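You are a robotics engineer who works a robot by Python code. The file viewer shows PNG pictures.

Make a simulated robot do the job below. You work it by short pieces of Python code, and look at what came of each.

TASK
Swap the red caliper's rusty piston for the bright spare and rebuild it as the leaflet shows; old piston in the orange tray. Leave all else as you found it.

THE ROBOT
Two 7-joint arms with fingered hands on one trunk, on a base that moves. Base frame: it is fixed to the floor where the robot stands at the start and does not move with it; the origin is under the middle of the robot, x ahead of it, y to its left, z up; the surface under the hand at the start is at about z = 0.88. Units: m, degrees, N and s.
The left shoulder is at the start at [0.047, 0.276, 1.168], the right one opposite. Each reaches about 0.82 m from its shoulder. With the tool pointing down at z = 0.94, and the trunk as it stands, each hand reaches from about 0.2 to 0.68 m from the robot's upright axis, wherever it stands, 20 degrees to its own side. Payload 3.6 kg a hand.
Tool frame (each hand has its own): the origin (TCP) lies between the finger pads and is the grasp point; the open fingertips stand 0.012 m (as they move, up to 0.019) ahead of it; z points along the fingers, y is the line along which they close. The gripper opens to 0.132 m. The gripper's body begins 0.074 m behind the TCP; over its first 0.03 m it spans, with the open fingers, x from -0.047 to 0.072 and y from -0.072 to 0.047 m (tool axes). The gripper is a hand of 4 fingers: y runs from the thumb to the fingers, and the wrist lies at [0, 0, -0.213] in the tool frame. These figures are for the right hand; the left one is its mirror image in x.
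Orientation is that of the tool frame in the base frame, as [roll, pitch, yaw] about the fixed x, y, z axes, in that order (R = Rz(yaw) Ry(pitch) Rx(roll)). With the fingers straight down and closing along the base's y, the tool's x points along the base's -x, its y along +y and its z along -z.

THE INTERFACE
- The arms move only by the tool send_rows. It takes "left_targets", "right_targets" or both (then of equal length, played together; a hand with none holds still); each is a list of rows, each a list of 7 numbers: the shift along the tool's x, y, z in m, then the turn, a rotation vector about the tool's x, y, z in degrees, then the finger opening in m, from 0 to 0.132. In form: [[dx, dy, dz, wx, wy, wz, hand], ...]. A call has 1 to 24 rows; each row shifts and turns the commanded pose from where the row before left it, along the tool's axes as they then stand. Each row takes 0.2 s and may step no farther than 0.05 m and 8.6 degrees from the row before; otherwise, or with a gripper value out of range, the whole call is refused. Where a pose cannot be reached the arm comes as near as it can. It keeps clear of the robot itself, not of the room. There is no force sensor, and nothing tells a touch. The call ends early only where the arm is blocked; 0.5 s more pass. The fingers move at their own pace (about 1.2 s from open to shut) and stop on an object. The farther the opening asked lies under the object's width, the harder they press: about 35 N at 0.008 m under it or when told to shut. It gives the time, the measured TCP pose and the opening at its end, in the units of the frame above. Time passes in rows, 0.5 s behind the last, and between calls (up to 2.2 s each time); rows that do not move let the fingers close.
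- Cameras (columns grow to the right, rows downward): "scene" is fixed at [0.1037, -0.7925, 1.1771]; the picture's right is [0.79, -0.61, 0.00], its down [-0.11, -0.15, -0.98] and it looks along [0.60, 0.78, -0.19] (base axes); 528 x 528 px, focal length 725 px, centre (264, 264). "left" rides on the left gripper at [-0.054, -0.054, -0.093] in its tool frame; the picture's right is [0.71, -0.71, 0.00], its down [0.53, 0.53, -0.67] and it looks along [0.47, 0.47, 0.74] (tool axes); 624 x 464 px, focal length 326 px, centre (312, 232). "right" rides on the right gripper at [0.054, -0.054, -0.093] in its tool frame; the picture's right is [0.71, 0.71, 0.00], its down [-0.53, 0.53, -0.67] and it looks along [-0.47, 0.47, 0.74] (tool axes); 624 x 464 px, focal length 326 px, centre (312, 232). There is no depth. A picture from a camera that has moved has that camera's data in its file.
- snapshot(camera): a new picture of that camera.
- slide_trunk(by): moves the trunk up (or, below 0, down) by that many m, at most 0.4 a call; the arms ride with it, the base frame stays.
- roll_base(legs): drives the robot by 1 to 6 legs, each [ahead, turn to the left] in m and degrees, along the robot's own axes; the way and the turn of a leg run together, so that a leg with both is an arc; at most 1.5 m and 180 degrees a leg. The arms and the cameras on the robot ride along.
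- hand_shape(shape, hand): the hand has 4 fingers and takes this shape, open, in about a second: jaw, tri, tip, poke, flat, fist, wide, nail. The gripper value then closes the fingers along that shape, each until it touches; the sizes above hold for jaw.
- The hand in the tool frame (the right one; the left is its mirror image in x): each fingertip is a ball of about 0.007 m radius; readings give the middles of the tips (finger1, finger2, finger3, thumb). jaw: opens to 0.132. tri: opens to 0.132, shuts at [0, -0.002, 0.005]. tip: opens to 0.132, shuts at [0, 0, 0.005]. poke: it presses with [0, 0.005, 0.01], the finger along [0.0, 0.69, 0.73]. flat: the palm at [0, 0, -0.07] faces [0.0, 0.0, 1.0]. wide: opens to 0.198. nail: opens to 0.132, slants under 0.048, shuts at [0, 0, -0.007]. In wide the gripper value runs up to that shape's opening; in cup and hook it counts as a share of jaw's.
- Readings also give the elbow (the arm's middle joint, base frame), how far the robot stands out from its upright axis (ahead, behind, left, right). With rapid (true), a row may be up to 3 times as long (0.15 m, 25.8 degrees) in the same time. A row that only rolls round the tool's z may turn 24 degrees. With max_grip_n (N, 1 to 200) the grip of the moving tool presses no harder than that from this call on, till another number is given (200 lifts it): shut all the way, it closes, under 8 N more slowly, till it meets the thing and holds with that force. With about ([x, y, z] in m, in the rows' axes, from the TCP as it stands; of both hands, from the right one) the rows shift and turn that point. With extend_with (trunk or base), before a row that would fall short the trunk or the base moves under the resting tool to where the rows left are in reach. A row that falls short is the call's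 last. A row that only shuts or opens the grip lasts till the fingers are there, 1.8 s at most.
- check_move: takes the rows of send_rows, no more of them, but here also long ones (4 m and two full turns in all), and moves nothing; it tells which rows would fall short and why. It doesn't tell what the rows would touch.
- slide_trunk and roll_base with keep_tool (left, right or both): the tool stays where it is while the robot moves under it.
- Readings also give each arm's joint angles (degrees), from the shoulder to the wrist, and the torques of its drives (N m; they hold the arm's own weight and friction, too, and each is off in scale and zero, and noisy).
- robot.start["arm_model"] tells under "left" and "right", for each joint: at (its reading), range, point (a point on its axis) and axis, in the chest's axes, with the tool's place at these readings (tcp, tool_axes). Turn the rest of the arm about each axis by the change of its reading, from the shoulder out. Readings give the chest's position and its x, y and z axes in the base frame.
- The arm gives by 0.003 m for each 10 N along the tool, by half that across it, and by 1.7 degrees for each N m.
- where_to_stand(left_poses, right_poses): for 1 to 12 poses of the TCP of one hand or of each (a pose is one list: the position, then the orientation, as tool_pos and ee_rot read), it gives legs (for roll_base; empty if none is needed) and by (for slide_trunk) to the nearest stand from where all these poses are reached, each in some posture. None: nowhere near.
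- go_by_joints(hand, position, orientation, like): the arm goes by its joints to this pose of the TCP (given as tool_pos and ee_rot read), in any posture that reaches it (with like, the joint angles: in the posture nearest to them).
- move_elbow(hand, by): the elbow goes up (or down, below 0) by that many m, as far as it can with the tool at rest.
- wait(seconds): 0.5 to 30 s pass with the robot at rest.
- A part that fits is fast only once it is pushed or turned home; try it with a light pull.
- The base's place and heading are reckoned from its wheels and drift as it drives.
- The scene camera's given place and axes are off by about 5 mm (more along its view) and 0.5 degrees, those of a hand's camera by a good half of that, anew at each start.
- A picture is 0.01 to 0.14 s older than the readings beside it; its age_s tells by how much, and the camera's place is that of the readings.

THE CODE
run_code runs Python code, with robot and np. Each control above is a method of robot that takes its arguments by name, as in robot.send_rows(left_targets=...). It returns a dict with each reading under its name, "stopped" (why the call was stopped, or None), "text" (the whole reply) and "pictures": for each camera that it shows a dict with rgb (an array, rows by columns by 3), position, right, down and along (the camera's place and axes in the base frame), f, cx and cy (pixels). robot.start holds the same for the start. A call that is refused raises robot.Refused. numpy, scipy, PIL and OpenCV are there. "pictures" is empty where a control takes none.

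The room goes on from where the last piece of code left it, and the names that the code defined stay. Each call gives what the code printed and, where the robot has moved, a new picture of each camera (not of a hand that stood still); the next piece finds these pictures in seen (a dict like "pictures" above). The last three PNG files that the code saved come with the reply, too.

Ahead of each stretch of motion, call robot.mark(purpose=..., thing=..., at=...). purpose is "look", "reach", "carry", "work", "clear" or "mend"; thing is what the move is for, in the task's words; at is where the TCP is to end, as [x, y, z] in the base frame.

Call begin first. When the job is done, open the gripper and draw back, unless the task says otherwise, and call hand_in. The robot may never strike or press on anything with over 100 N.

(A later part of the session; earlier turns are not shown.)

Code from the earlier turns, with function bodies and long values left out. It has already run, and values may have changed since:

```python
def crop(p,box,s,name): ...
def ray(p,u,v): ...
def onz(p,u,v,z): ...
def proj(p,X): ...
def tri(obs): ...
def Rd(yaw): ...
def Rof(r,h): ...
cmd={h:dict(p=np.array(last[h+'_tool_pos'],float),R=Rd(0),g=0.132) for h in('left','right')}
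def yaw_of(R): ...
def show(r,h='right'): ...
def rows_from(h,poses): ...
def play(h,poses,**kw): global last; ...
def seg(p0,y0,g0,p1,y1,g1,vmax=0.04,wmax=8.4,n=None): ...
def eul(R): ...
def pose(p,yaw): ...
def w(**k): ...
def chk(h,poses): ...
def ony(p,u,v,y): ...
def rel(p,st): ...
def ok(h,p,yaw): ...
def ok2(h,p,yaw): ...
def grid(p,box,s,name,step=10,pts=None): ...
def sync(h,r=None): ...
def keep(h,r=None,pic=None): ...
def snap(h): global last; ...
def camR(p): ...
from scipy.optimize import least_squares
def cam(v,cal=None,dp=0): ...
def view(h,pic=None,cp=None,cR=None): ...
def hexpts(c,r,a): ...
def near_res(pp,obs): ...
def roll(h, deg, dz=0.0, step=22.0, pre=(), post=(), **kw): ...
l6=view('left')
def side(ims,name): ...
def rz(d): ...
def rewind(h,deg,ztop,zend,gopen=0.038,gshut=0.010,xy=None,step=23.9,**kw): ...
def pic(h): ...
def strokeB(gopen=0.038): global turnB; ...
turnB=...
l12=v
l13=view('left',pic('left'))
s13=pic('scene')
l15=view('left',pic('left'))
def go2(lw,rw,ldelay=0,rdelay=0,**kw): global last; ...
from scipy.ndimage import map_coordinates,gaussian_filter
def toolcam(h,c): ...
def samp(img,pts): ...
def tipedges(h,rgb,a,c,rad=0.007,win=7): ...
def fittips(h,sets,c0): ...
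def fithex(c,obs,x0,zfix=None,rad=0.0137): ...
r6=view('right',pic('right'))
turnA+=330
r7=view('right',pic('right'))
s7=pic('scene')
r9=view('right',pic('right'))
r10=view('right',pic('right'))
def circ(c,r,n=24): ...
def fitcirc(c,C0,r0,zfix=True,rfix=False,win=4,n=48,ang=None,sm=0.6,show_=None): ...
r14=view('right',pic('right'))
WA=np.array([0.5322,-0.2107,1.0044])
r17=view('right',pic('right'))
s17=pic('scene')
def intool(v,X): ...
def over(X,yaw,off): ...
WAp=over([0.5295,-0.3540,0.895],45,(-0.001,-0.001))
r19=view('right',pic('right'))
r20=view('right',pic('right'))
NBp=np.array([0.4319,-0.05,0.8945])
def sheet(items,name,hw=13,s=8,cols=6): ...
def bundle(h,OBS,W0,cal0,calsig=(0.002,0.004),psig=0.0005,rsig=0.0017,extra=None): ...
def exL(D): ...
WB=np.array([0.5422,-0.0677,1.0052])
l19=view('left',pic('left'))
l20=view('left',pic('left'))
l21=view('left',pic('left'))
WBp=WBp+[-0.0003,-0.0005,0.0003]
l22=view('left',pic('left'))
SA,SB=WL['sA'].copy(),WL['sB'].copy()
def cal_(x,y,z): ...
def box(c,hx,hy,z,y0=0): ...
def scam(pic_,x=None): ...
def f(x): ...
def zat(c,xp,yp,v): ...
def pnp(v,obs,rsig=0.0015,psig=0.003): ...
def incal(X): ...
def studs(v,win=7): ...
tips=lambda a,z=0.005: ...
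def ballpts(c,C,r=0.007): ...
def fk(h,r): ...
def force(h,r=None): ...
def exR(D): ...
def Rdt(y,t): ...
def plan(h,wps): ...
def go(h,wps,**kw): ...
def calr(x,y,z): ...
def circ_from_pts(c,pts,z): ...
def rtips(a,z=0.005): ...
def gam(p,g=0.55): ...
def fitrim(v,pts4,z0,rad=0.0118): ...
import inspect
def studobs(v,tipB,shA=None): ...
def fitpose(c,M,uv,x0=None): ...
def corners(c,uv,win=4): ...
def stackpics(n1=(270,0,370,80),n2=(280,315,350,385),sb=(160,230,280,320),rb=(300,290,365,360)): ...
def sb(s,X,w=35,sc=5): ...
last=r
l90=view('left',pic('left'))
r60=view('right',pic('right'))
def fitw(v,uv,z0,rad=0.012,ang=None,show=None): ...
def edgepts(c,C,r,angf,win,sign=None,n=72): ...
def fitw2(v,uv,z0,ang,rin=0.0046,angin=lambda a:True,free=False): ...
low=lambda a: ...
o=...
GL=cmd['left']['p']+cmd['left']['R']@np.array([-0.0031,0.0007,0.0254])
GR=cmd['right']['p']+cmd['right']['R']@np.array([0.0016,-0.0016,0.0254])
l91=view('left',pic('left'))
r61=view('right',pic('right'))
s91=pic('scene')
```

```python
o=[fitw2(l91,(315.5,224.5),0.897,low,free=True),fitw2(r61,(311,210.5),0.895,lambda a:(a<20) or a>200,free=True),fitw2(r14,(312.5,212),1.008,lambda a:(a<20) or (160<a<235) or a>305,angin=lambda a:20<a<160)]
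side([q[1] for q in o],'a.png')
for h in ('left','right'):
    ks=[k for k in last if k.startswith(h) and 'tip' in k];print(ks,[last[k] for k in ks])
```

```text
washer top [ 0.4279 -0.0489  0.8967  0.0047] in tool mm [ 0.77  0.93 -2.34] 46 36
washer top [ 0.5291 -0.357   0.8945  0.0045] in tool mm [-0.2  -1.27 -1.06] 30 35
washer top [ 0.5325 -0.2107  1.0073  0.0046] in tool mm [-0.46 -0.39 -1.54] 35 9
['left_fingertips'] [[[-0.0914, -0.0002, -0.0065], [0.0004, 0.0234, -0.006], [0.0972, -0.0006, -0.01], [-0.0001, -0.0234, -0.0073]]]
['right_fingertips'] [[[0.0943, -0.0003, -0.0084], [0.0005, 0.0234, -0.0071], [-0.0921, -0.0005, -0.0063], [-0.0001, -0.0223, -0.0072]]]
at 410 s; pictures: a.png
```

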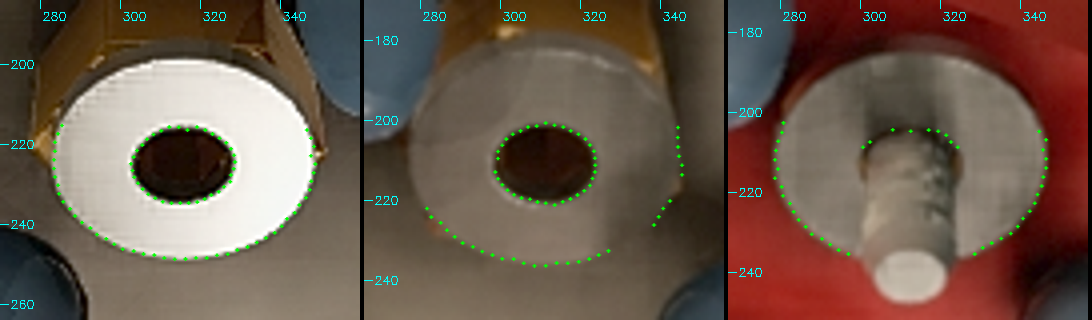

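```python
GL=GL+[0,0,-0.0006];GR=GR+[0,0,-0.0022]
r=go2([(GL,None,None,0.004),(None,None,None)],[(GR,None,None,0.004),(None,None,None)])
r=go2([(None,None,0.0),(None,None,0.0)],[(None,None,0.0),(None,None,0.0)],max_grip_n=5)
l92=view('left',pic('left'));r62=view('right',pic('right'))
robot.mark(purpose='carry',thing='washers',at=list(WB))
r=go2([(GL+[0,0,0.016],None,None,0.008)],[(GR+[0,0,0.016],None,None,0.008)])
l93=view('left',pic('left'));r63=view('right',pic('right'));s93=pic('scene')
side([grid(gam(v_,0.7),(250,150,390,290),2.7,None,20) for v_ in [l92,l93,r62,r63]],'a.png')
side([sb(s93,WBp+[0,0,0.01],35,9),sb(s93,WAp+[0,0,0.01],40,8)],'b.png')
```

```text
t 410.4 stop None | pos [ 0.4298 -0.0496  0.8912] yaw 108.9 err mm [ 1.3 -1.7 -2.6] rot [-0.19 -0.06  0.3 ] gap 0.0322
   q [56.5, 48.1, -74.0, 115.0, -113.7, 82.3, 86.7] tau [12.2, 3.43, 4.88, 3.27, -0.06, -0.06, 0.01]
t 410.4 stop None | pos [ 0.5279 -0.3558  0.8919] yaw 45.3 err mm [-0.2  0.5  0.7] rot [0.07 0.07 0.3 ] gap 0.0335
   q [72.8, 40.6, -88.8, 102.7, 76.4, -71.0, -46.1] tau [14.82, 3.02, 5.47, 0.62, -0.05, 0.02, 0.01]
t 412.1 stop None | pos [ 0.4295 -0.0499  0.8918] yaw 109.0 err mm [ 1. -2. -2.] rot [-0.19 -0.06  0.4 ] gap 0.0191
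   q [56.5, 48.1, -74.0, 115.2, -113.8, 82.3, 86.8] tau [11.86, 3.59, 4.78, 3.27, 0.0, -0.07, 0.02]
t 412.1 stop None | pos [ 0.5278 -0.3554  0.8932] yaw 45.3 err mm [-0.3  0.9  2. ] rot [0.07 0.07 0.3 ] gap 0.0201
   q [72.9, 40.6, -88.8, 102.7, 76.5, -71.0, -46.1] tau [14.36, 3.81, 4.96, 1.04, -0.01, -0.05, -0.01]
picture pose - cmd: mm [ 1.  -1.4 -2.4] deg [-0.19 -0.    0.33]
picture pose - cmd: mm [0.1 0.9 2.1] deg [0.12 0.12 0.27]
t 413.0 stop None | pos [ 0.4296 -0.0494  0.9082] yaw 109.0 err mm [ 1.1 -1.5 -1.6] rot [-0.09 -0.03  0.4 ] gap 0.0182
   q [57.8, 49.0, -72.8, 117.0, -111.9, 83.8, 87.5] tau [12.0, 3.27, 4.56, 3.4, -0.06, -0.05, -0.03]
t 413.0 stop None | pos [ 0.5296 -0.3562  0.9084] yaw 45.3 err mm [1.5 0.1 1.2] rot [0.07 0.07 0.3 ] gap 0.0195
   q [75.1, 41.7, -89.0, 104.2, 78.5, -71.3, -45.8] tau [14.99, 4.08, 5.7, 0.84, 0.0, -0.06, -0.06]
picture pose - cmd: mm [-0.5 -0.5 -2.1] deg [-0.27  0.02  0.33]
picture pose - cmd: mm [ 0.5 -0.7  1.5] deg [0.19 0.09 0.31]
at 413 s; pictures: scene, right, left, a.png, b.png
```

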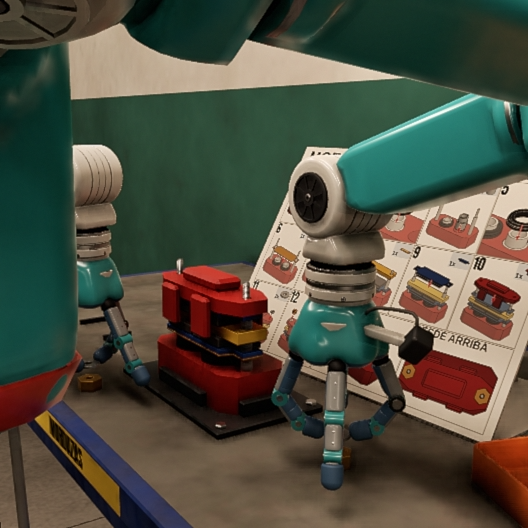

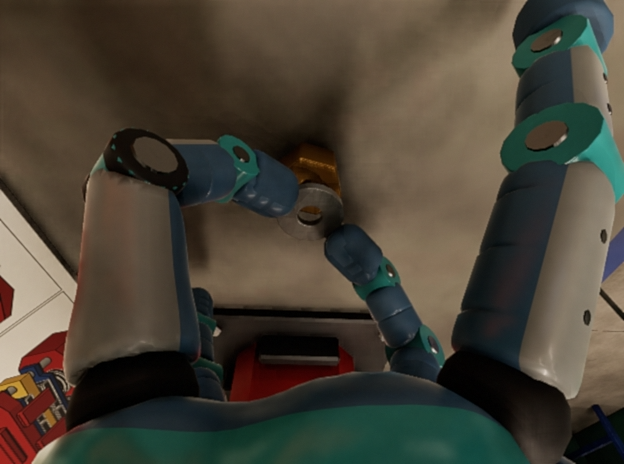

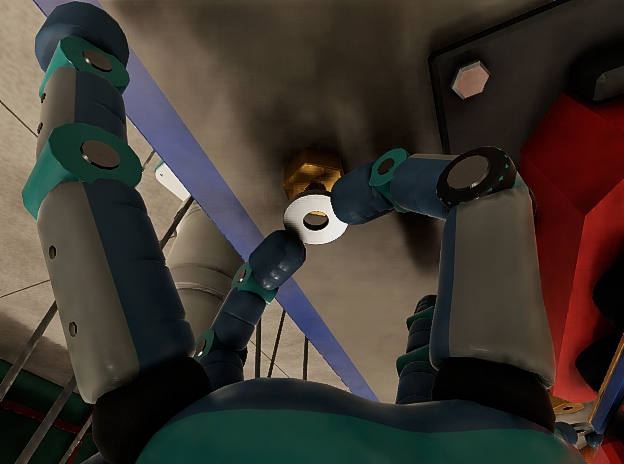

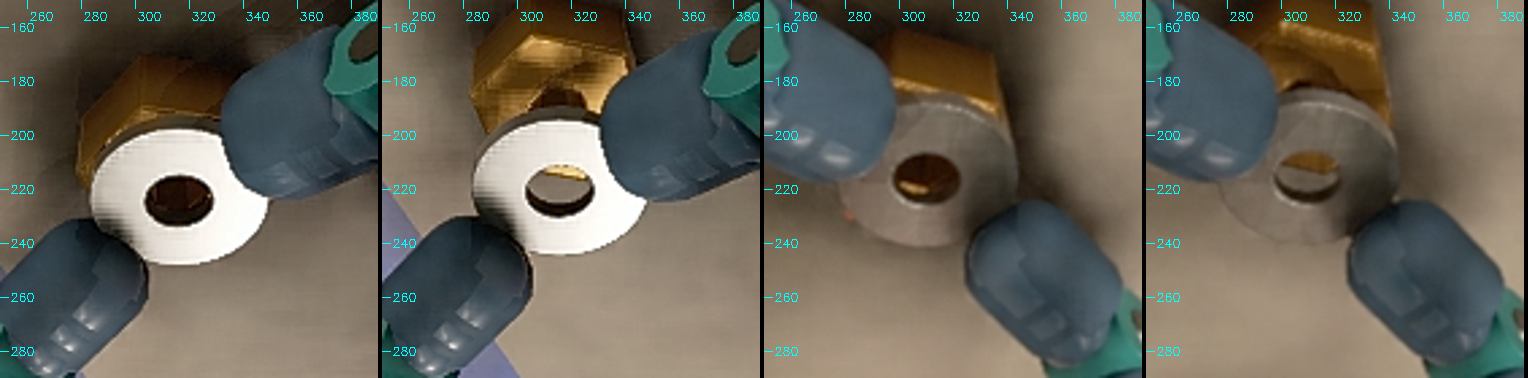

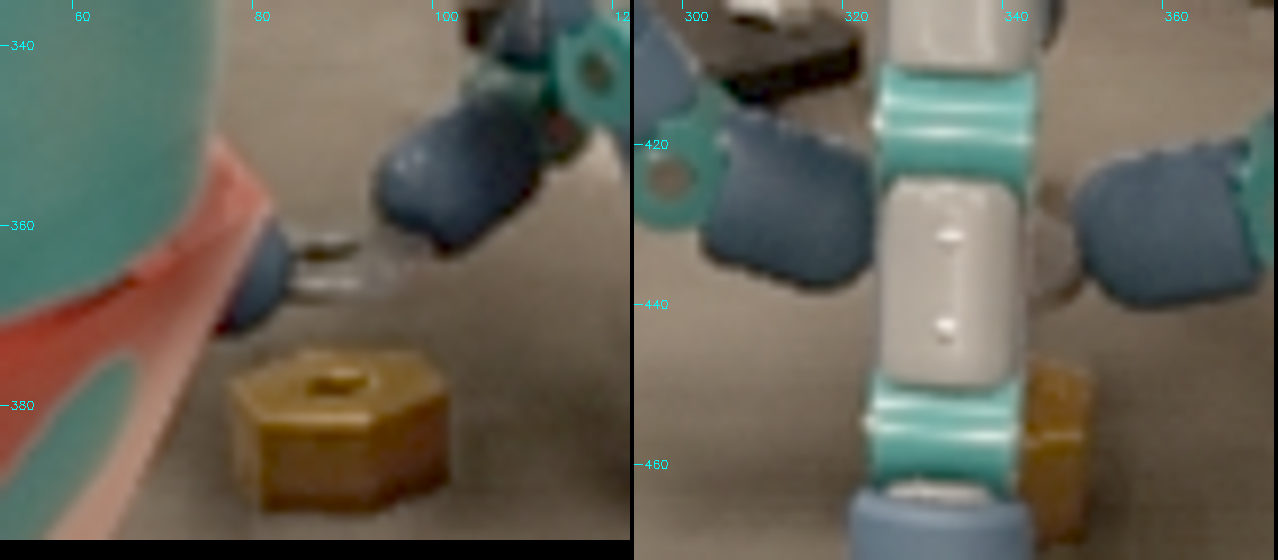

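```python
robot.mark(purpose='carry',thing='washer',at=list(WB))
WB1=WB+[-0.002,0.0005,0]
r=go('left',[(GL+[0,0,0.08],None,None,0.025),([0.445,-0.052,1.035],None,None,0.03),([0.49,-0.06,1.052],None,None,0.03),(WB1+[-0.004,0,0.04],None,None,0.025),(WB1+[0,0,0.028],None,None,0.007)])
l94=view('left',pic('left'));s94=pic('scene')
side([grid(gam(v_,0.7),(270,150,370,260),6,None,10) for v_ in [l20,l94]],'a.png')
side([sb(s94,WB+[0,0,0.02],30,11)],'b.png')
```

```text
t 415.9 stop None | pos [ 0.5408 -0.0703  1.0311] yaw 108.4 err mm [ 0.6 -3.1 -2.1] rot [-0.22  0.03 -0.2 ] gap 0.0181
   q [75.7, 41.4, -65.6, 94.9, -95.5, 93.0, 75.4] tau [15.64, 3.93, 5.9, 2.69, -0.07, -0.02, 0.12]
picture pose - cmd: mm [ 0.8 -3.5 -3.6] deg [-0.24  0.18 -0.14]
at 416 s; pictures: scene, left, a.png, b.png
```

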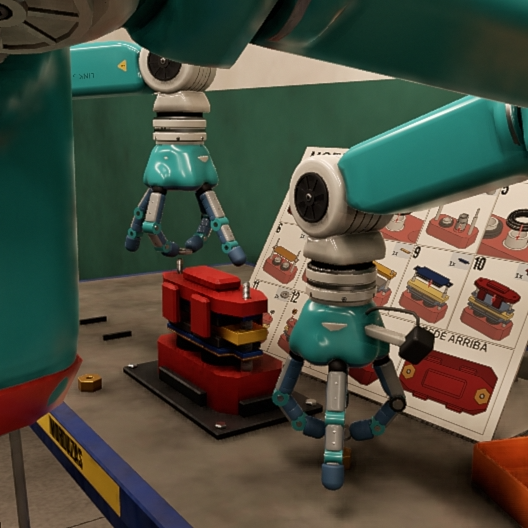

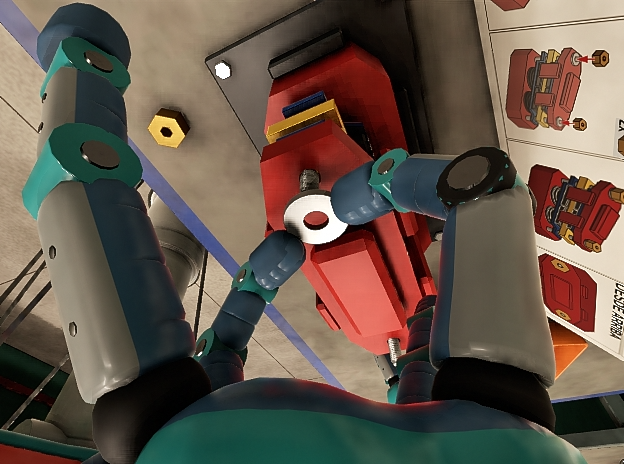

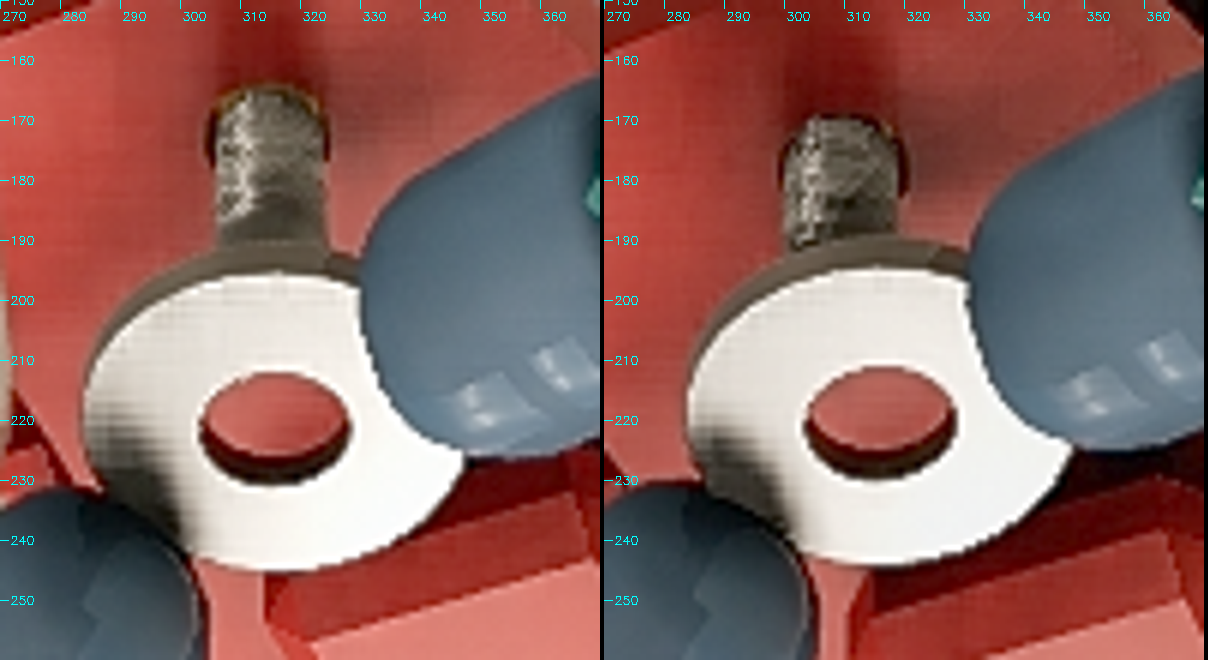

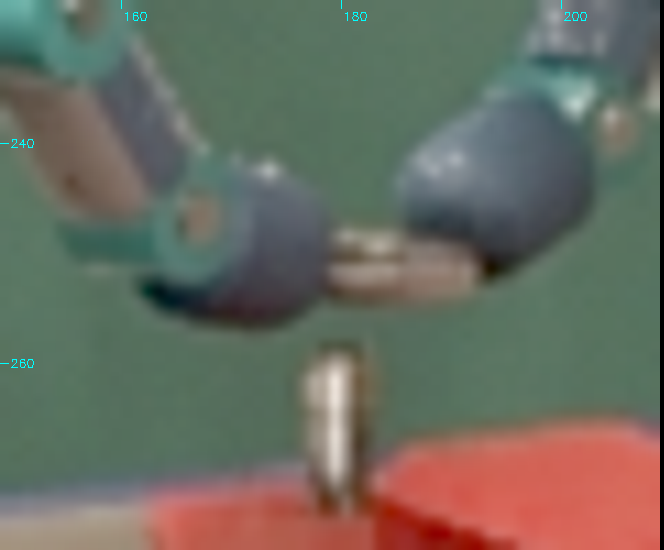

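```python
xw,_=fitw2(l94,(316,220.3),1.034,lambda a:(160<a<190) or (245<a<315),free=True)
c=cam(l94)
sc_=scam(s94)
zw=zat(sc_,182.3,249.0,SB) if False else None
def zon(c,u,v,xy):
    o,d=ray(c,u,v);t=((np.array(xy[:2])-o[:2])@d[:2])/(d[:2]@d[:2]);return (o+t*d)[2]
zw=zon(sc_,182.3,249.0,SB);zs=zon(sc_,179.3,258.5,SB);print(zw,zs)
dzw=zw-zs
for d_ in (-0.001,0,0.001):
    zb=xw[2]-(dzw+d_)-(1.0223-1.006)
    B_=onz(c,309.8,177.7,zb);print('stud - washer mm',((B_-xw)*1000).round(2))
# same for the reference picture, washer just lifted off
xr,_=fitw2(l20,(316,220.7),1.0395,lambda a:(160<a<190) or (245<a<315),free=True)
print(onz(cam(l20),314.7,172.5,xr[2]-0.0345)-xr)
Cb_,rb_,pb_,e_=fitcirc(c,onz(c,309.8,177.7,zb),0.0046,win=2,ang=lambda a:(a<200 or a>340));print(Cb_,rb_,e_,proj(c,Cb_))
grid(gam(l94,0.7),(285,155,335,205),12,'a.png',10,pb_)
```

```text
washer top [ 0.5397 -0.0681  1.0331  0.0047] in tool mm [0.72 0.72 0.12] 20 36
1.0349989015038368 1.0237377821987845
stud - washer mm [ -1.32   2.82 -26.56]
stud - washer mm [ -1.61   2.25 -27.56]
stud - washer mm [ -1.89   1.69 -28.56]
washer top [ 0.5418 -0.0685  1.0379  0.0047] in tool mm [ 0.57  0.66 -0.67] 20 36
[-1.74097802e-04  7.89753589e-05 -3.45000000e-02]
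[ 0.53763368 -0.06667541  1.00452167] 0.004158029166956072 0.11539887008160143 [309.59845094 178.33140439]
at 416 s; pictures: a.png
```

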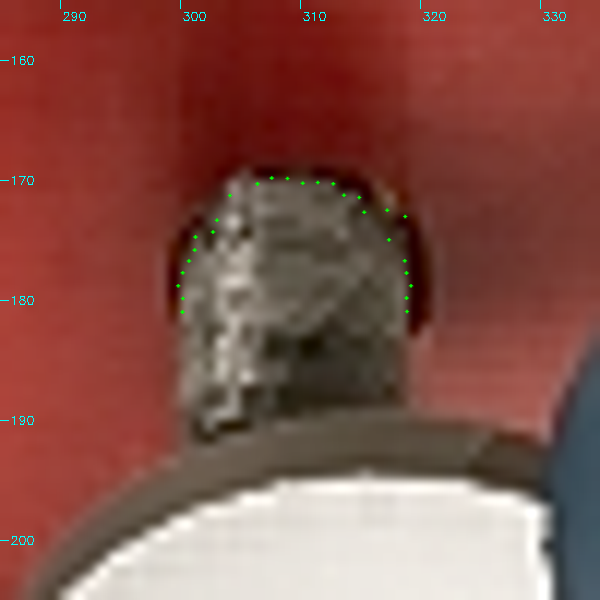

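```python
WB1=WB1+[-0.0016,0.0022,0]
r=go('left',[(WB1+[0,0,0.0245],None,None,0.003),(WB1+[0,0,0.0215],None,None,0.003)])
l95=view('left',pic('left'));s95=pic('scene')
side([grid(gam(l95,0.7),(270,160,370,260),6,None,10),sb(s95,WB+[0,0,0.02],30,11)],'a.png')
```

```text
t 416.9 stop None | pos [ 0.5399 -0.0678  1.0241] yaw 108.5 err mm [ 1.3 -2.8 -2.6] rot [-0.22  0.03 -0.1 ] gap 0.0181
   q [74.9, 41.7, -65.9, 95.4, -96.0, 92.4, 75.4] tau [15.87, 3.74, 6.25, 2.75, 0.01, 0.03, 0.06]
picture pose - cmd: mm [-0.6 -2.3 -3. ] deg [-0.19  0.14 -0.17]
at 417 s; pictures: scene, left, a.png
```

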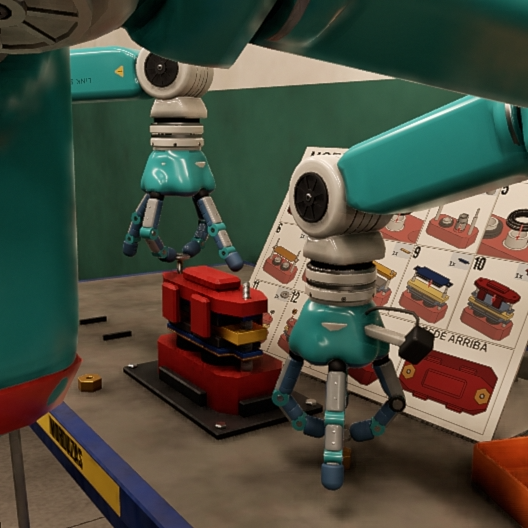

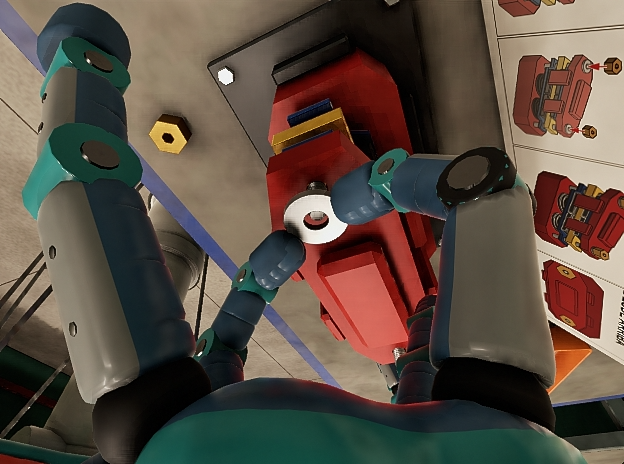

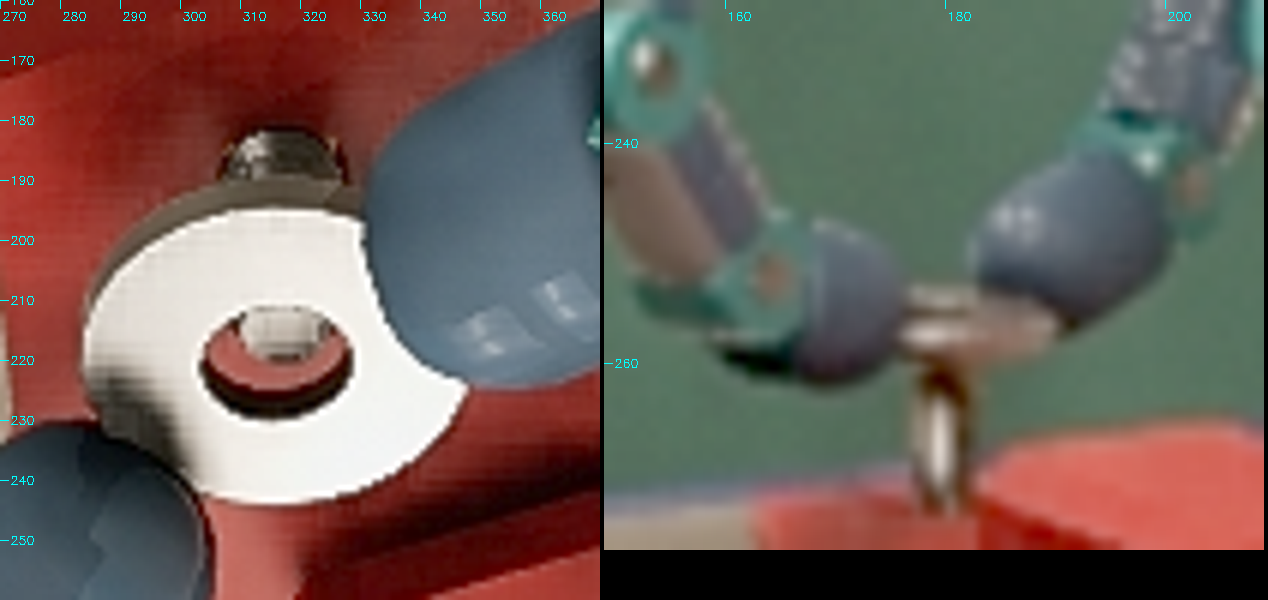

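```python
r=go('left',[(WB1+[0,0,0.014],None,None,0.003),(WB1+[0.0,0,0.0022],None,None,0.004)])
force('left')
l96=view('left',pic('left'));s96=pic('scene')
side([grid(gam(l96,0.7),(270,170,370,270),6,None,10),sb(s96,WB+[0,0,0.005],30,11)],'a.png')
```

```text
t 418.4 stop None | pos [ 0.5395 -0.0685  1.007 ] yaw 108.7 err mm [ 0.9 -3.5 -0.4] rot [-0.38 -0.13  0.1 ] gap 0.0181
   q [73.3, 41.3, -66.7, 95.0, -97.6, 90.5, 75.0] tau [12.89, 3.44, 4.22, 2.26, -0.03, 0.22, -0.08]
lateral force on hand x',y': 0.5 -0.9 N tau1 12.89 (arm 0.43)
picture pose - cmd: mm [-0.8 -1.3 -0. ] deg [-0.58 -0.01 -0.01]
at 418 s; pictures: scene, left, a.png
```

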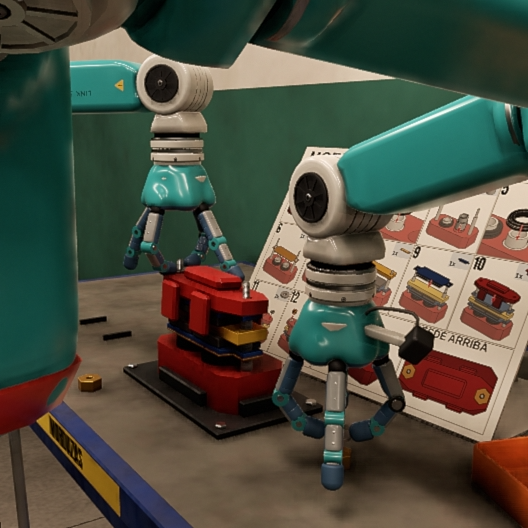

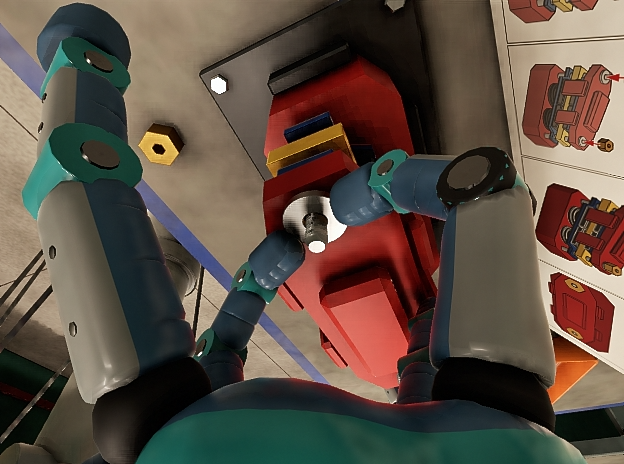

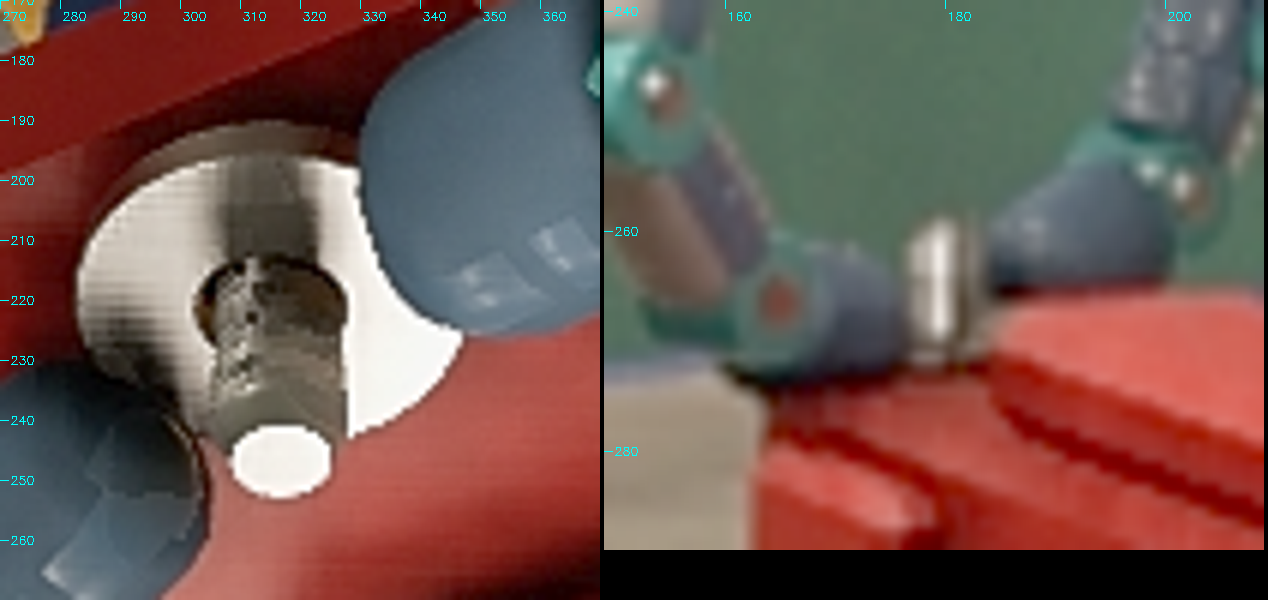

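```python
robot.mark(purpose='clear',thing='washer',at=list(WB1+[0,0,0.05]))
r=go('left',[(WB1+[0,0,0.003],None,0.028),(None,None,0.036),(None,None,0.036),(WB1+[0,0,0.025],None,None,0.012),(WB1+[-0.01,0.003,0.05],None,0.05,0.025),([0.47,-0.05,1.05],None,0.08,0.035)],max_grip_n=20)
l97=view('left',pic('left'));s97=pic('scene')
side([grid(gam(l96,0.7),(125,110,195,180),8,None,10),sb(s97,WB+[0,0,0.005],30,9),sb(s97,NBp,25,11)],'a.png')
```

```text
t 421.5 stop None | pos [ 0.4699 -0.0547  1.0487] yaw 108.6 err mm [-0.1 -4.7 -1.3] rot [ 0.06 -0.19  0.  ] gap 0.0893
   q [73.1, 50.9, -63.0, 114.1, -92.7, 94.6, 85.2] tau [14.21, 3.17, 5.52, 1.86, 0.06, 0.07, 0.03]
picture pose - cmd: mm [-1.  -2.1 -2.5] deg [ 0.06 -0.07  0.1 ]
at 421 s; pictures: scene, left, a.png
```

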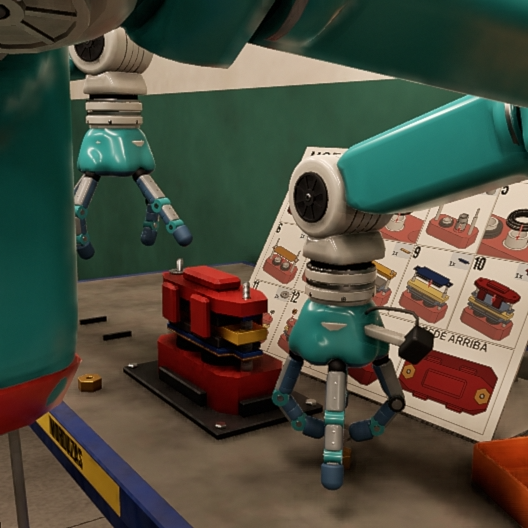

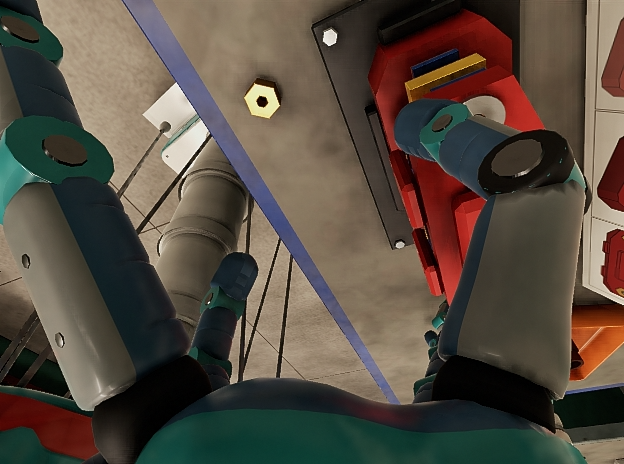

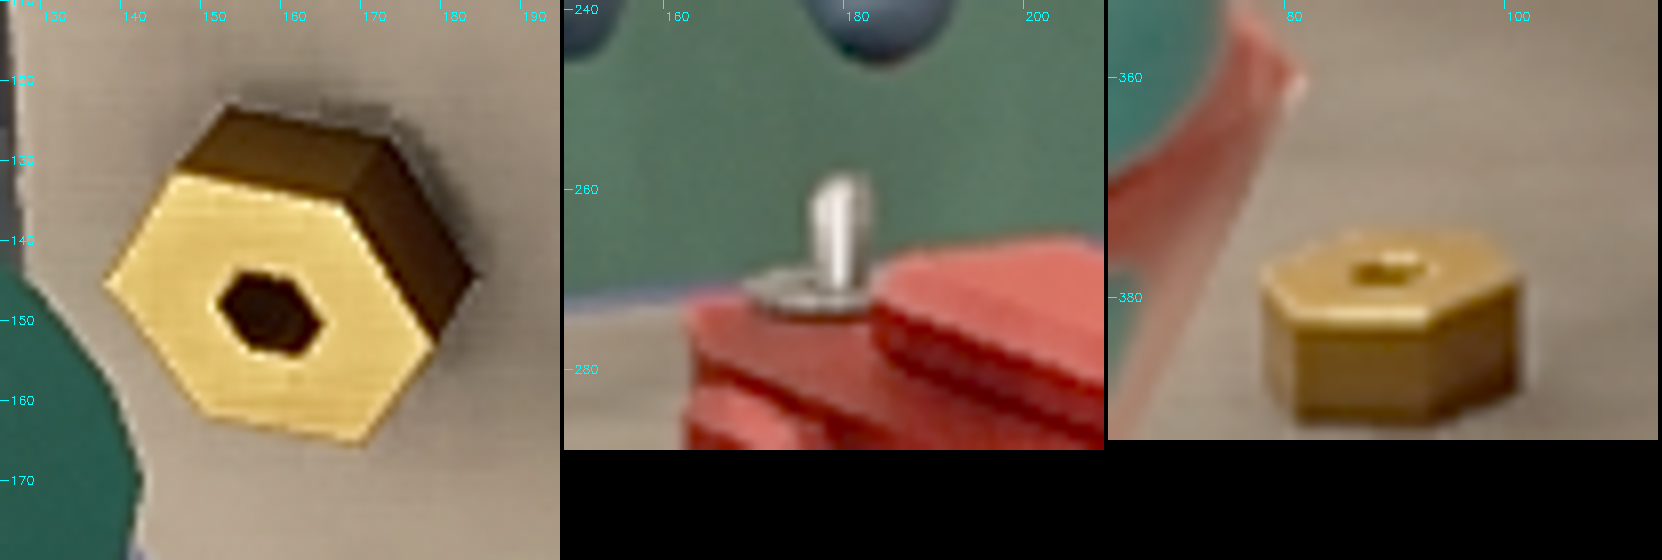

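```python
xh,e_=fithex(cam(l96),np.array([(138.3,145.5),(147,131.5),(168,135.7),(179,153.3),(170.3,166),(150.3,162)]),[0.43,-0.05,0.8945,30],zfix=0.8945);print(xh,e_)
for nm_ in ['l5','l6','l12','l13','l14','l15','l16','r6','r7','r8','r9','r10']:
    v_=globals()[nm_];print(nm_,v_['cp'].round(4),round(yaw_of(v_['cR']),1))
side([grid(gam(v_,0.7),(240,130,400,300),2.3,None,20) for v_ in [l6,l12,l13,l15]],'a.png')
side([grid(gam(v_,0.7),(240,130,400,300),2.3,None,20) for v_ in [r6,r7,r9,r10]],'b.png')
side([sb(s13,WB+[0,0,0.02],40,7),sb(s7,WA+[0,0,0.02],40,7)],'c.png')
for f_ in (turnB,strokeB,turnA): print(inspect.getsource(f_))
```

```text
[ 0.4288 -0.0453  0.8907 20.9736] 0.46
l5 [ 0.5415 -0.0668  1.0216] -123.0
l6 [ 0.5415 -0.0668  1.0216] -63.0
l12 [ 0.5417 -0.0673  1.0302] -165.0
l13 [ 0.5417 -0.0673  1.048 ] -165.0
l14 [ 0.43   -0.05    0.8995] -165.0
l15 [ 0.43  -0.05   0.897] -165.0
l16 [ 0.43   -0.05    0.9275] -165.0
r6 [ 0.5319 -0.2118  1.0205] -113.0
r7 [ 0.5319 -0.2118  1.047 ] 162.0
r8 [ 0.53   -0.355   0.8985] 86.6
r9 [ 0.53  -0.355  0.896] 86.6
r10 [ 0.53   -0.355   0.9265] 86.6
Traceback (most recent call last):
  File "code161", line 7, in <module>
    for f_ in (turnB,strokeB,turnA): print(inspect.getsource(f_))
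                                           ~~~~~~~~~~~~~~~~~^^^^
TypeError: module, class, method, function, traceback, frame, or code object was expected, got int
at 421 s; pictures: a.png, b.png, c.png
```

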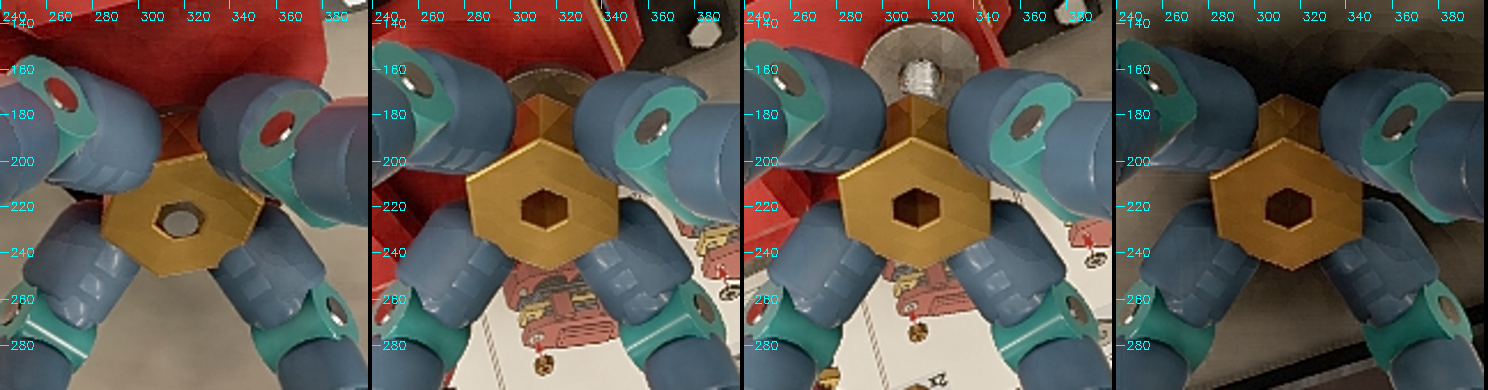

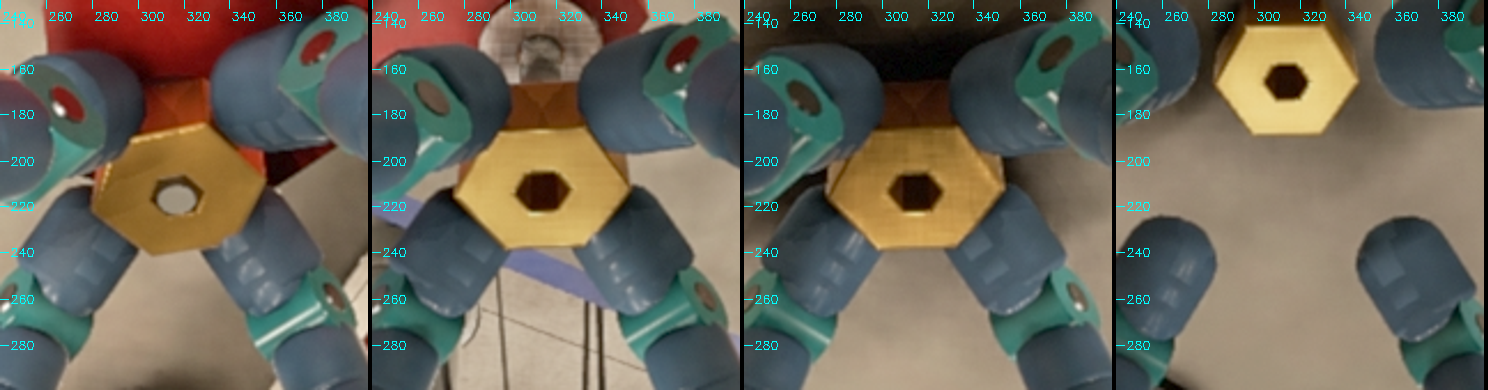

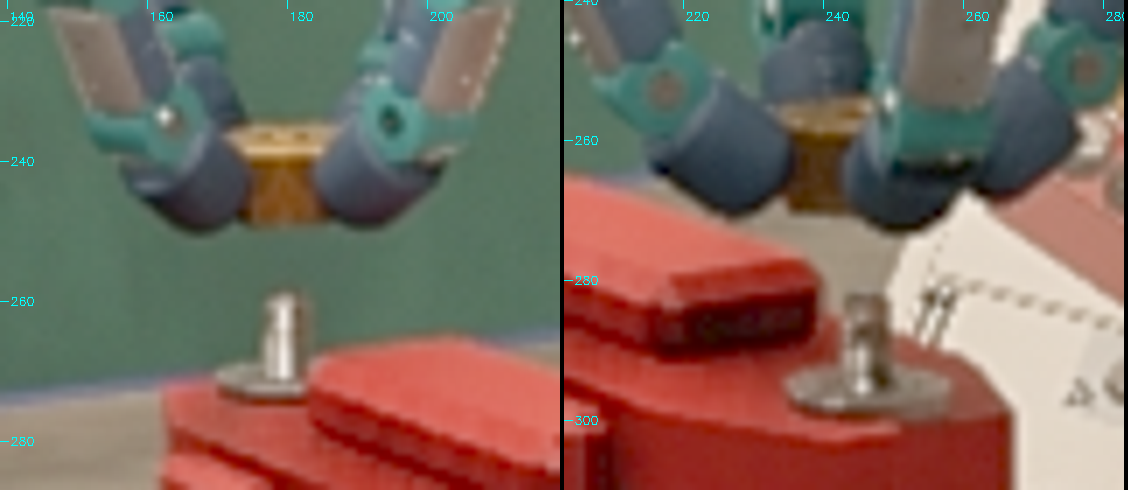

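```python
robot.mark(purpose='reach',thing='nut',at=[0.429,-0.048,0.897])
r=robot.hand_shape(shape='jaw',hand='left');last=r;cmd['left']['g']=0.132
r=go('left',[([0.44,-0.047,1.02],118,0.07,0.03),([0.429,-0.047,0.96],126,0.046,0.035),([0.429,-0.047,0.9275],None,None,0.02)])
l98=view('left',pic('left'))
robot.mark(purpose='carry',thing='washer',at=list(WA))
WA1=WA.copy()
r=go('right',[(GR+[0,0,0.08],50,None,0.025),([0.528,-0.335,1.03],58,None,0.03),([0.53,-0.28,1.052],64.6,None,0.03),(WA1+[0,-0.004,0.04],None,None,0.025),(WA1+[0,0,0.027],None,None,0.007)])
r64=view('right',pic('right'));s98=pic('scene')
side([grid(gam(v_,0.7),(265,140,365,250),6,None,10) for v_ in [r17,r64]],'a.png')
side([sb(s17,WA+[0,0,0.02],30,11),sb(s98,WA+[0,0,0.02],30,11)],'b.png')
```

```text
t 424.1 stop None | pos [ 0.4303 -0.0491  0.9235] yaw 126.1 err mm [ 1.3 -2.1 -4. ] rot [0.04 0.28 0.1 ] gap 0.0491
   q [59.0, 49.5, -71.0, 117.8, -109.5, 85.9, 104.7] tau [12.75, 3.71, 5.27, 3.56, 0.03, 0.02, 0.04]
picture pose - cmd: mm [ 0.5 -1.3 -3.6] deg [-0.04  0.39  0.2 ]
t 427.4 stop None | pos [ 0.5324 -0.2108  1.0324] yaw 64.5 err mm [ 0.2 -0.1  1. ] rot [-0.    0.22 -0.1 ] gap 0.0191
   q [91.1, 22.1, -79.8, 84.3, 93.0, -83.4, -64.6] tau [16.41, 4.1, 5.75, -0.78, -0.03, 0.01, -0.05]
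picture pose - cmd: mm [ 1.3  0.8 -1. ] deg [ 0.13  0.16 -0.16]
at 427 s; pictures: scene, right, left, a.png, b.png
```

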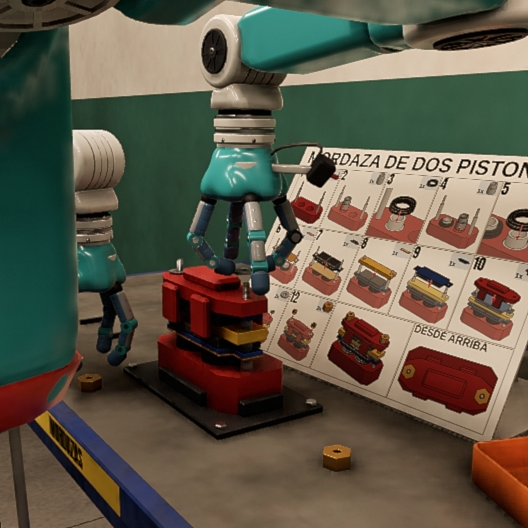

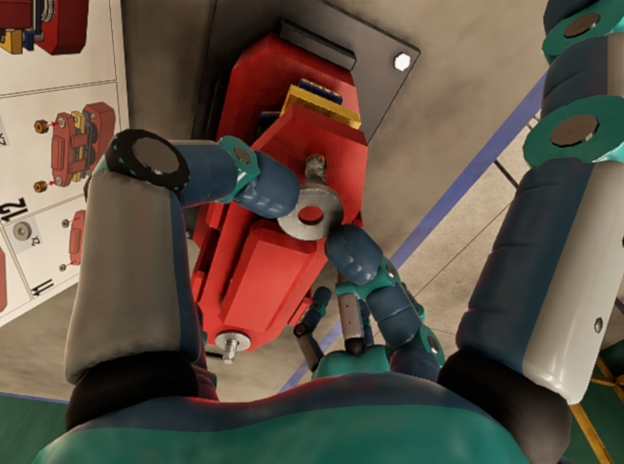

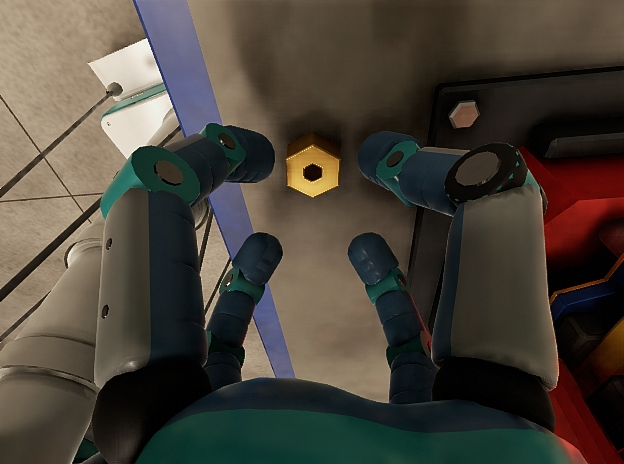

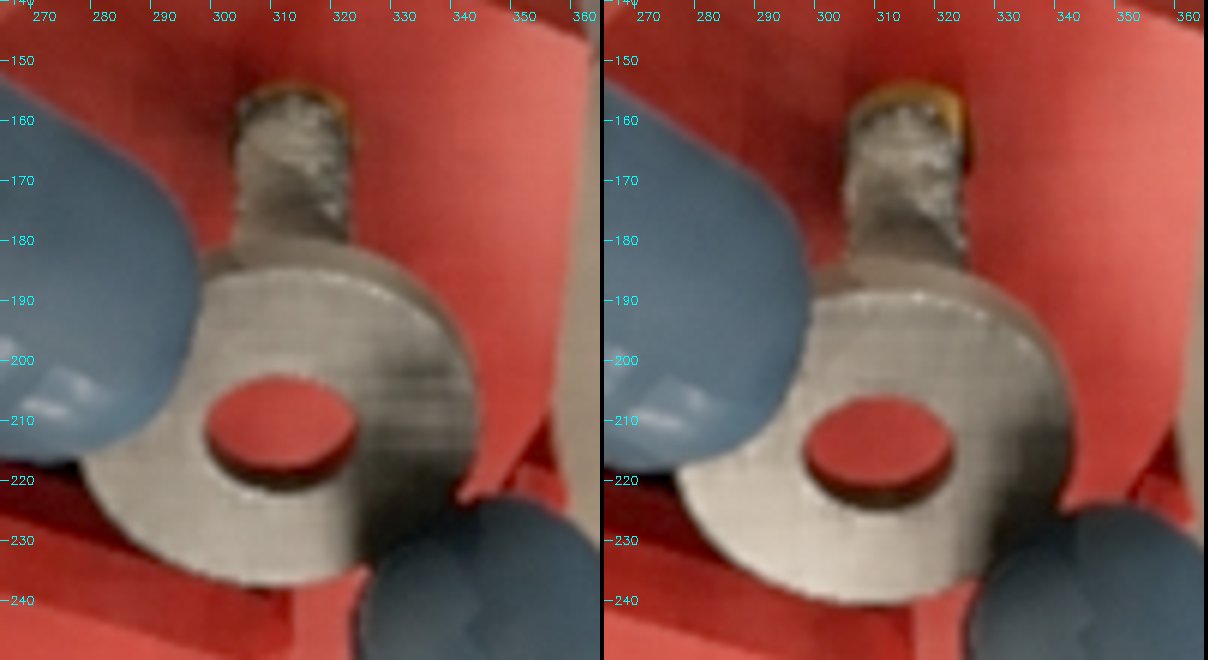

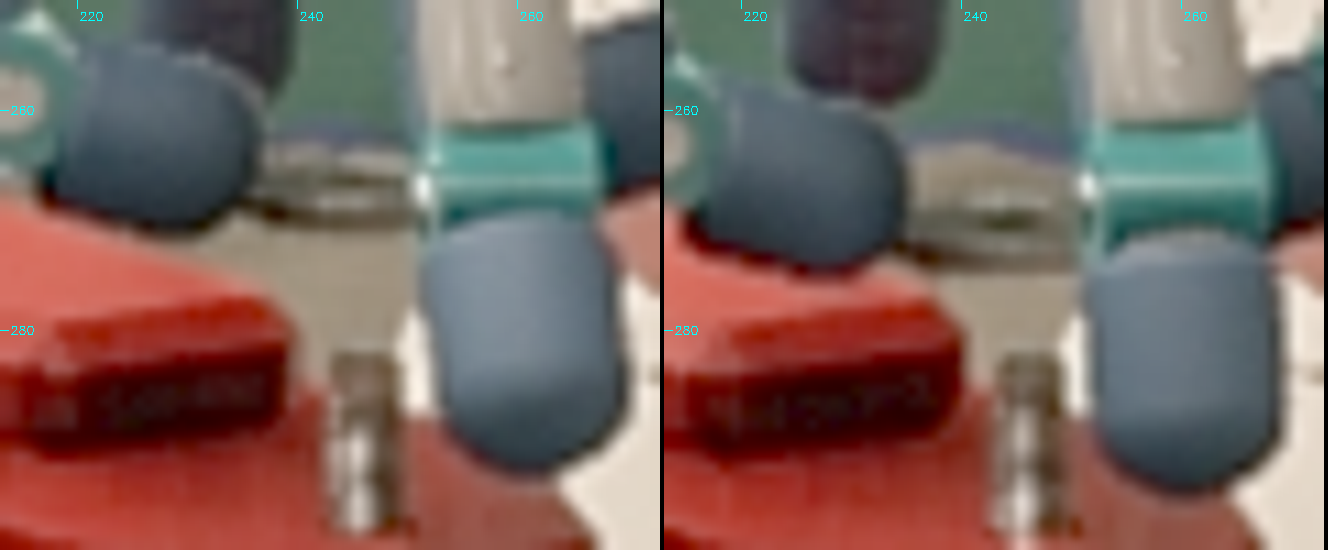

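```python
xw,_=fitw2(r64,(310.8,215.2),1.035,lambda a:(a<20) or (200<a<290) or a>345,free=True)
c=cam(r64);sc_=scam(s98)
zw=zon(sc_,243.8,269.7,SA);zs=zon(sc_,246,282.7,SA);print(zw,zs);dzw=zw-zs
for d_ in (-0.001,0,0.001):
    zb=xw[2]-(dzw+d_)-(1.0223-1.006)
    B_=onz(c,315.3,164.5,zb);print('stud - washer mm',((B_-xw)*1000).round(2))
o_,d_=ray(sc_,246,275);rt=np.array([d_[1],-d_[0],0]);rt/=np.linalg.norm(rt);print('scene right',rt,'mm/px',np.linalg.norm(SA[:2]-o_[:2])/725*1000)
grid(gam(s98,0.7),(230,260,260,300),25,'a.png',5,proj(sc_,np.array([np.r_[SA[:2],z_] for z_ in (1.006,1.0223,1.036)])))
```

```text
washer top [ 0.5327 -0.2084  1.0318  0.0046] in tool mm [-2.27  0.5  -0.38] 23 36
1.0353683843394292 1.0219590340823614
stud - washer mm [ -0.18  -4.78 -28.71]
stud - washer mm [ -0.38  -4.24 -29.71]
stud - washer mm [ -0.59  -3.69 -30.71]
scene right [ 0.81122262 -0.58473743  0.        ] mm/px 0.9875814810949823
at 427 s; pictures: a.png
```

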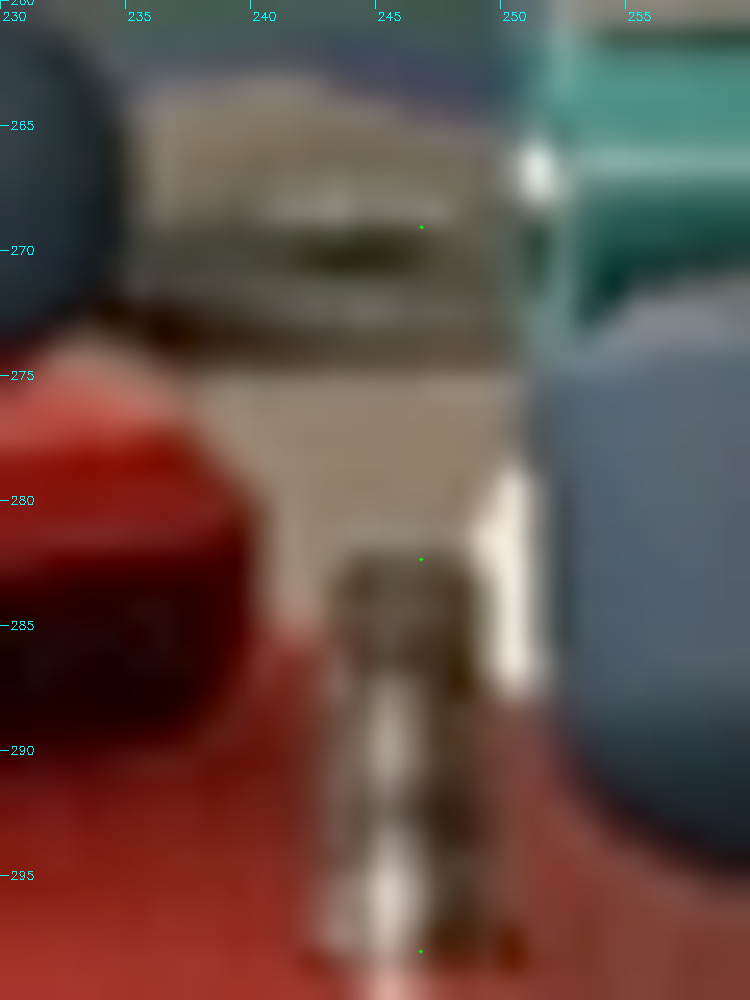

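```python
WA1=WA1+[-0.0003,-0.0038,0]
r=go('right',[(WA1+[0,0,0.0225],None,None,0.003),(WA1+[0,0,0.0185],None,None,0.003)])
r65=view('right',pic('right'));s99=pic('scene')
side([grid(gam(r65,0.7),(265,155,365,255),6,None,10),sb(s99,WA+[0,0,0.02],30,11)],'a.png')
```

```text
t 428.5 stop None | pos [ 0.5323 -0.2147  1.0235] yaw 64.5 err mm [ 0.4 -0.2  0.6] rot [-0.    0.22 -0.1 ] gap 0.0191
   q [90.8, 22.6, -81.3, 85.1, 92.9, -81.8, -64.4] tau [15.88, 4.37, 5.97, 0.05, -0.05, 0.06, -0.04]
picture pose - cmd: mm [-0.4  0.2  1.4] deg [ 0.    0.29 -0.2 ]
at 429 s; pictures: scene, right, a.png
```

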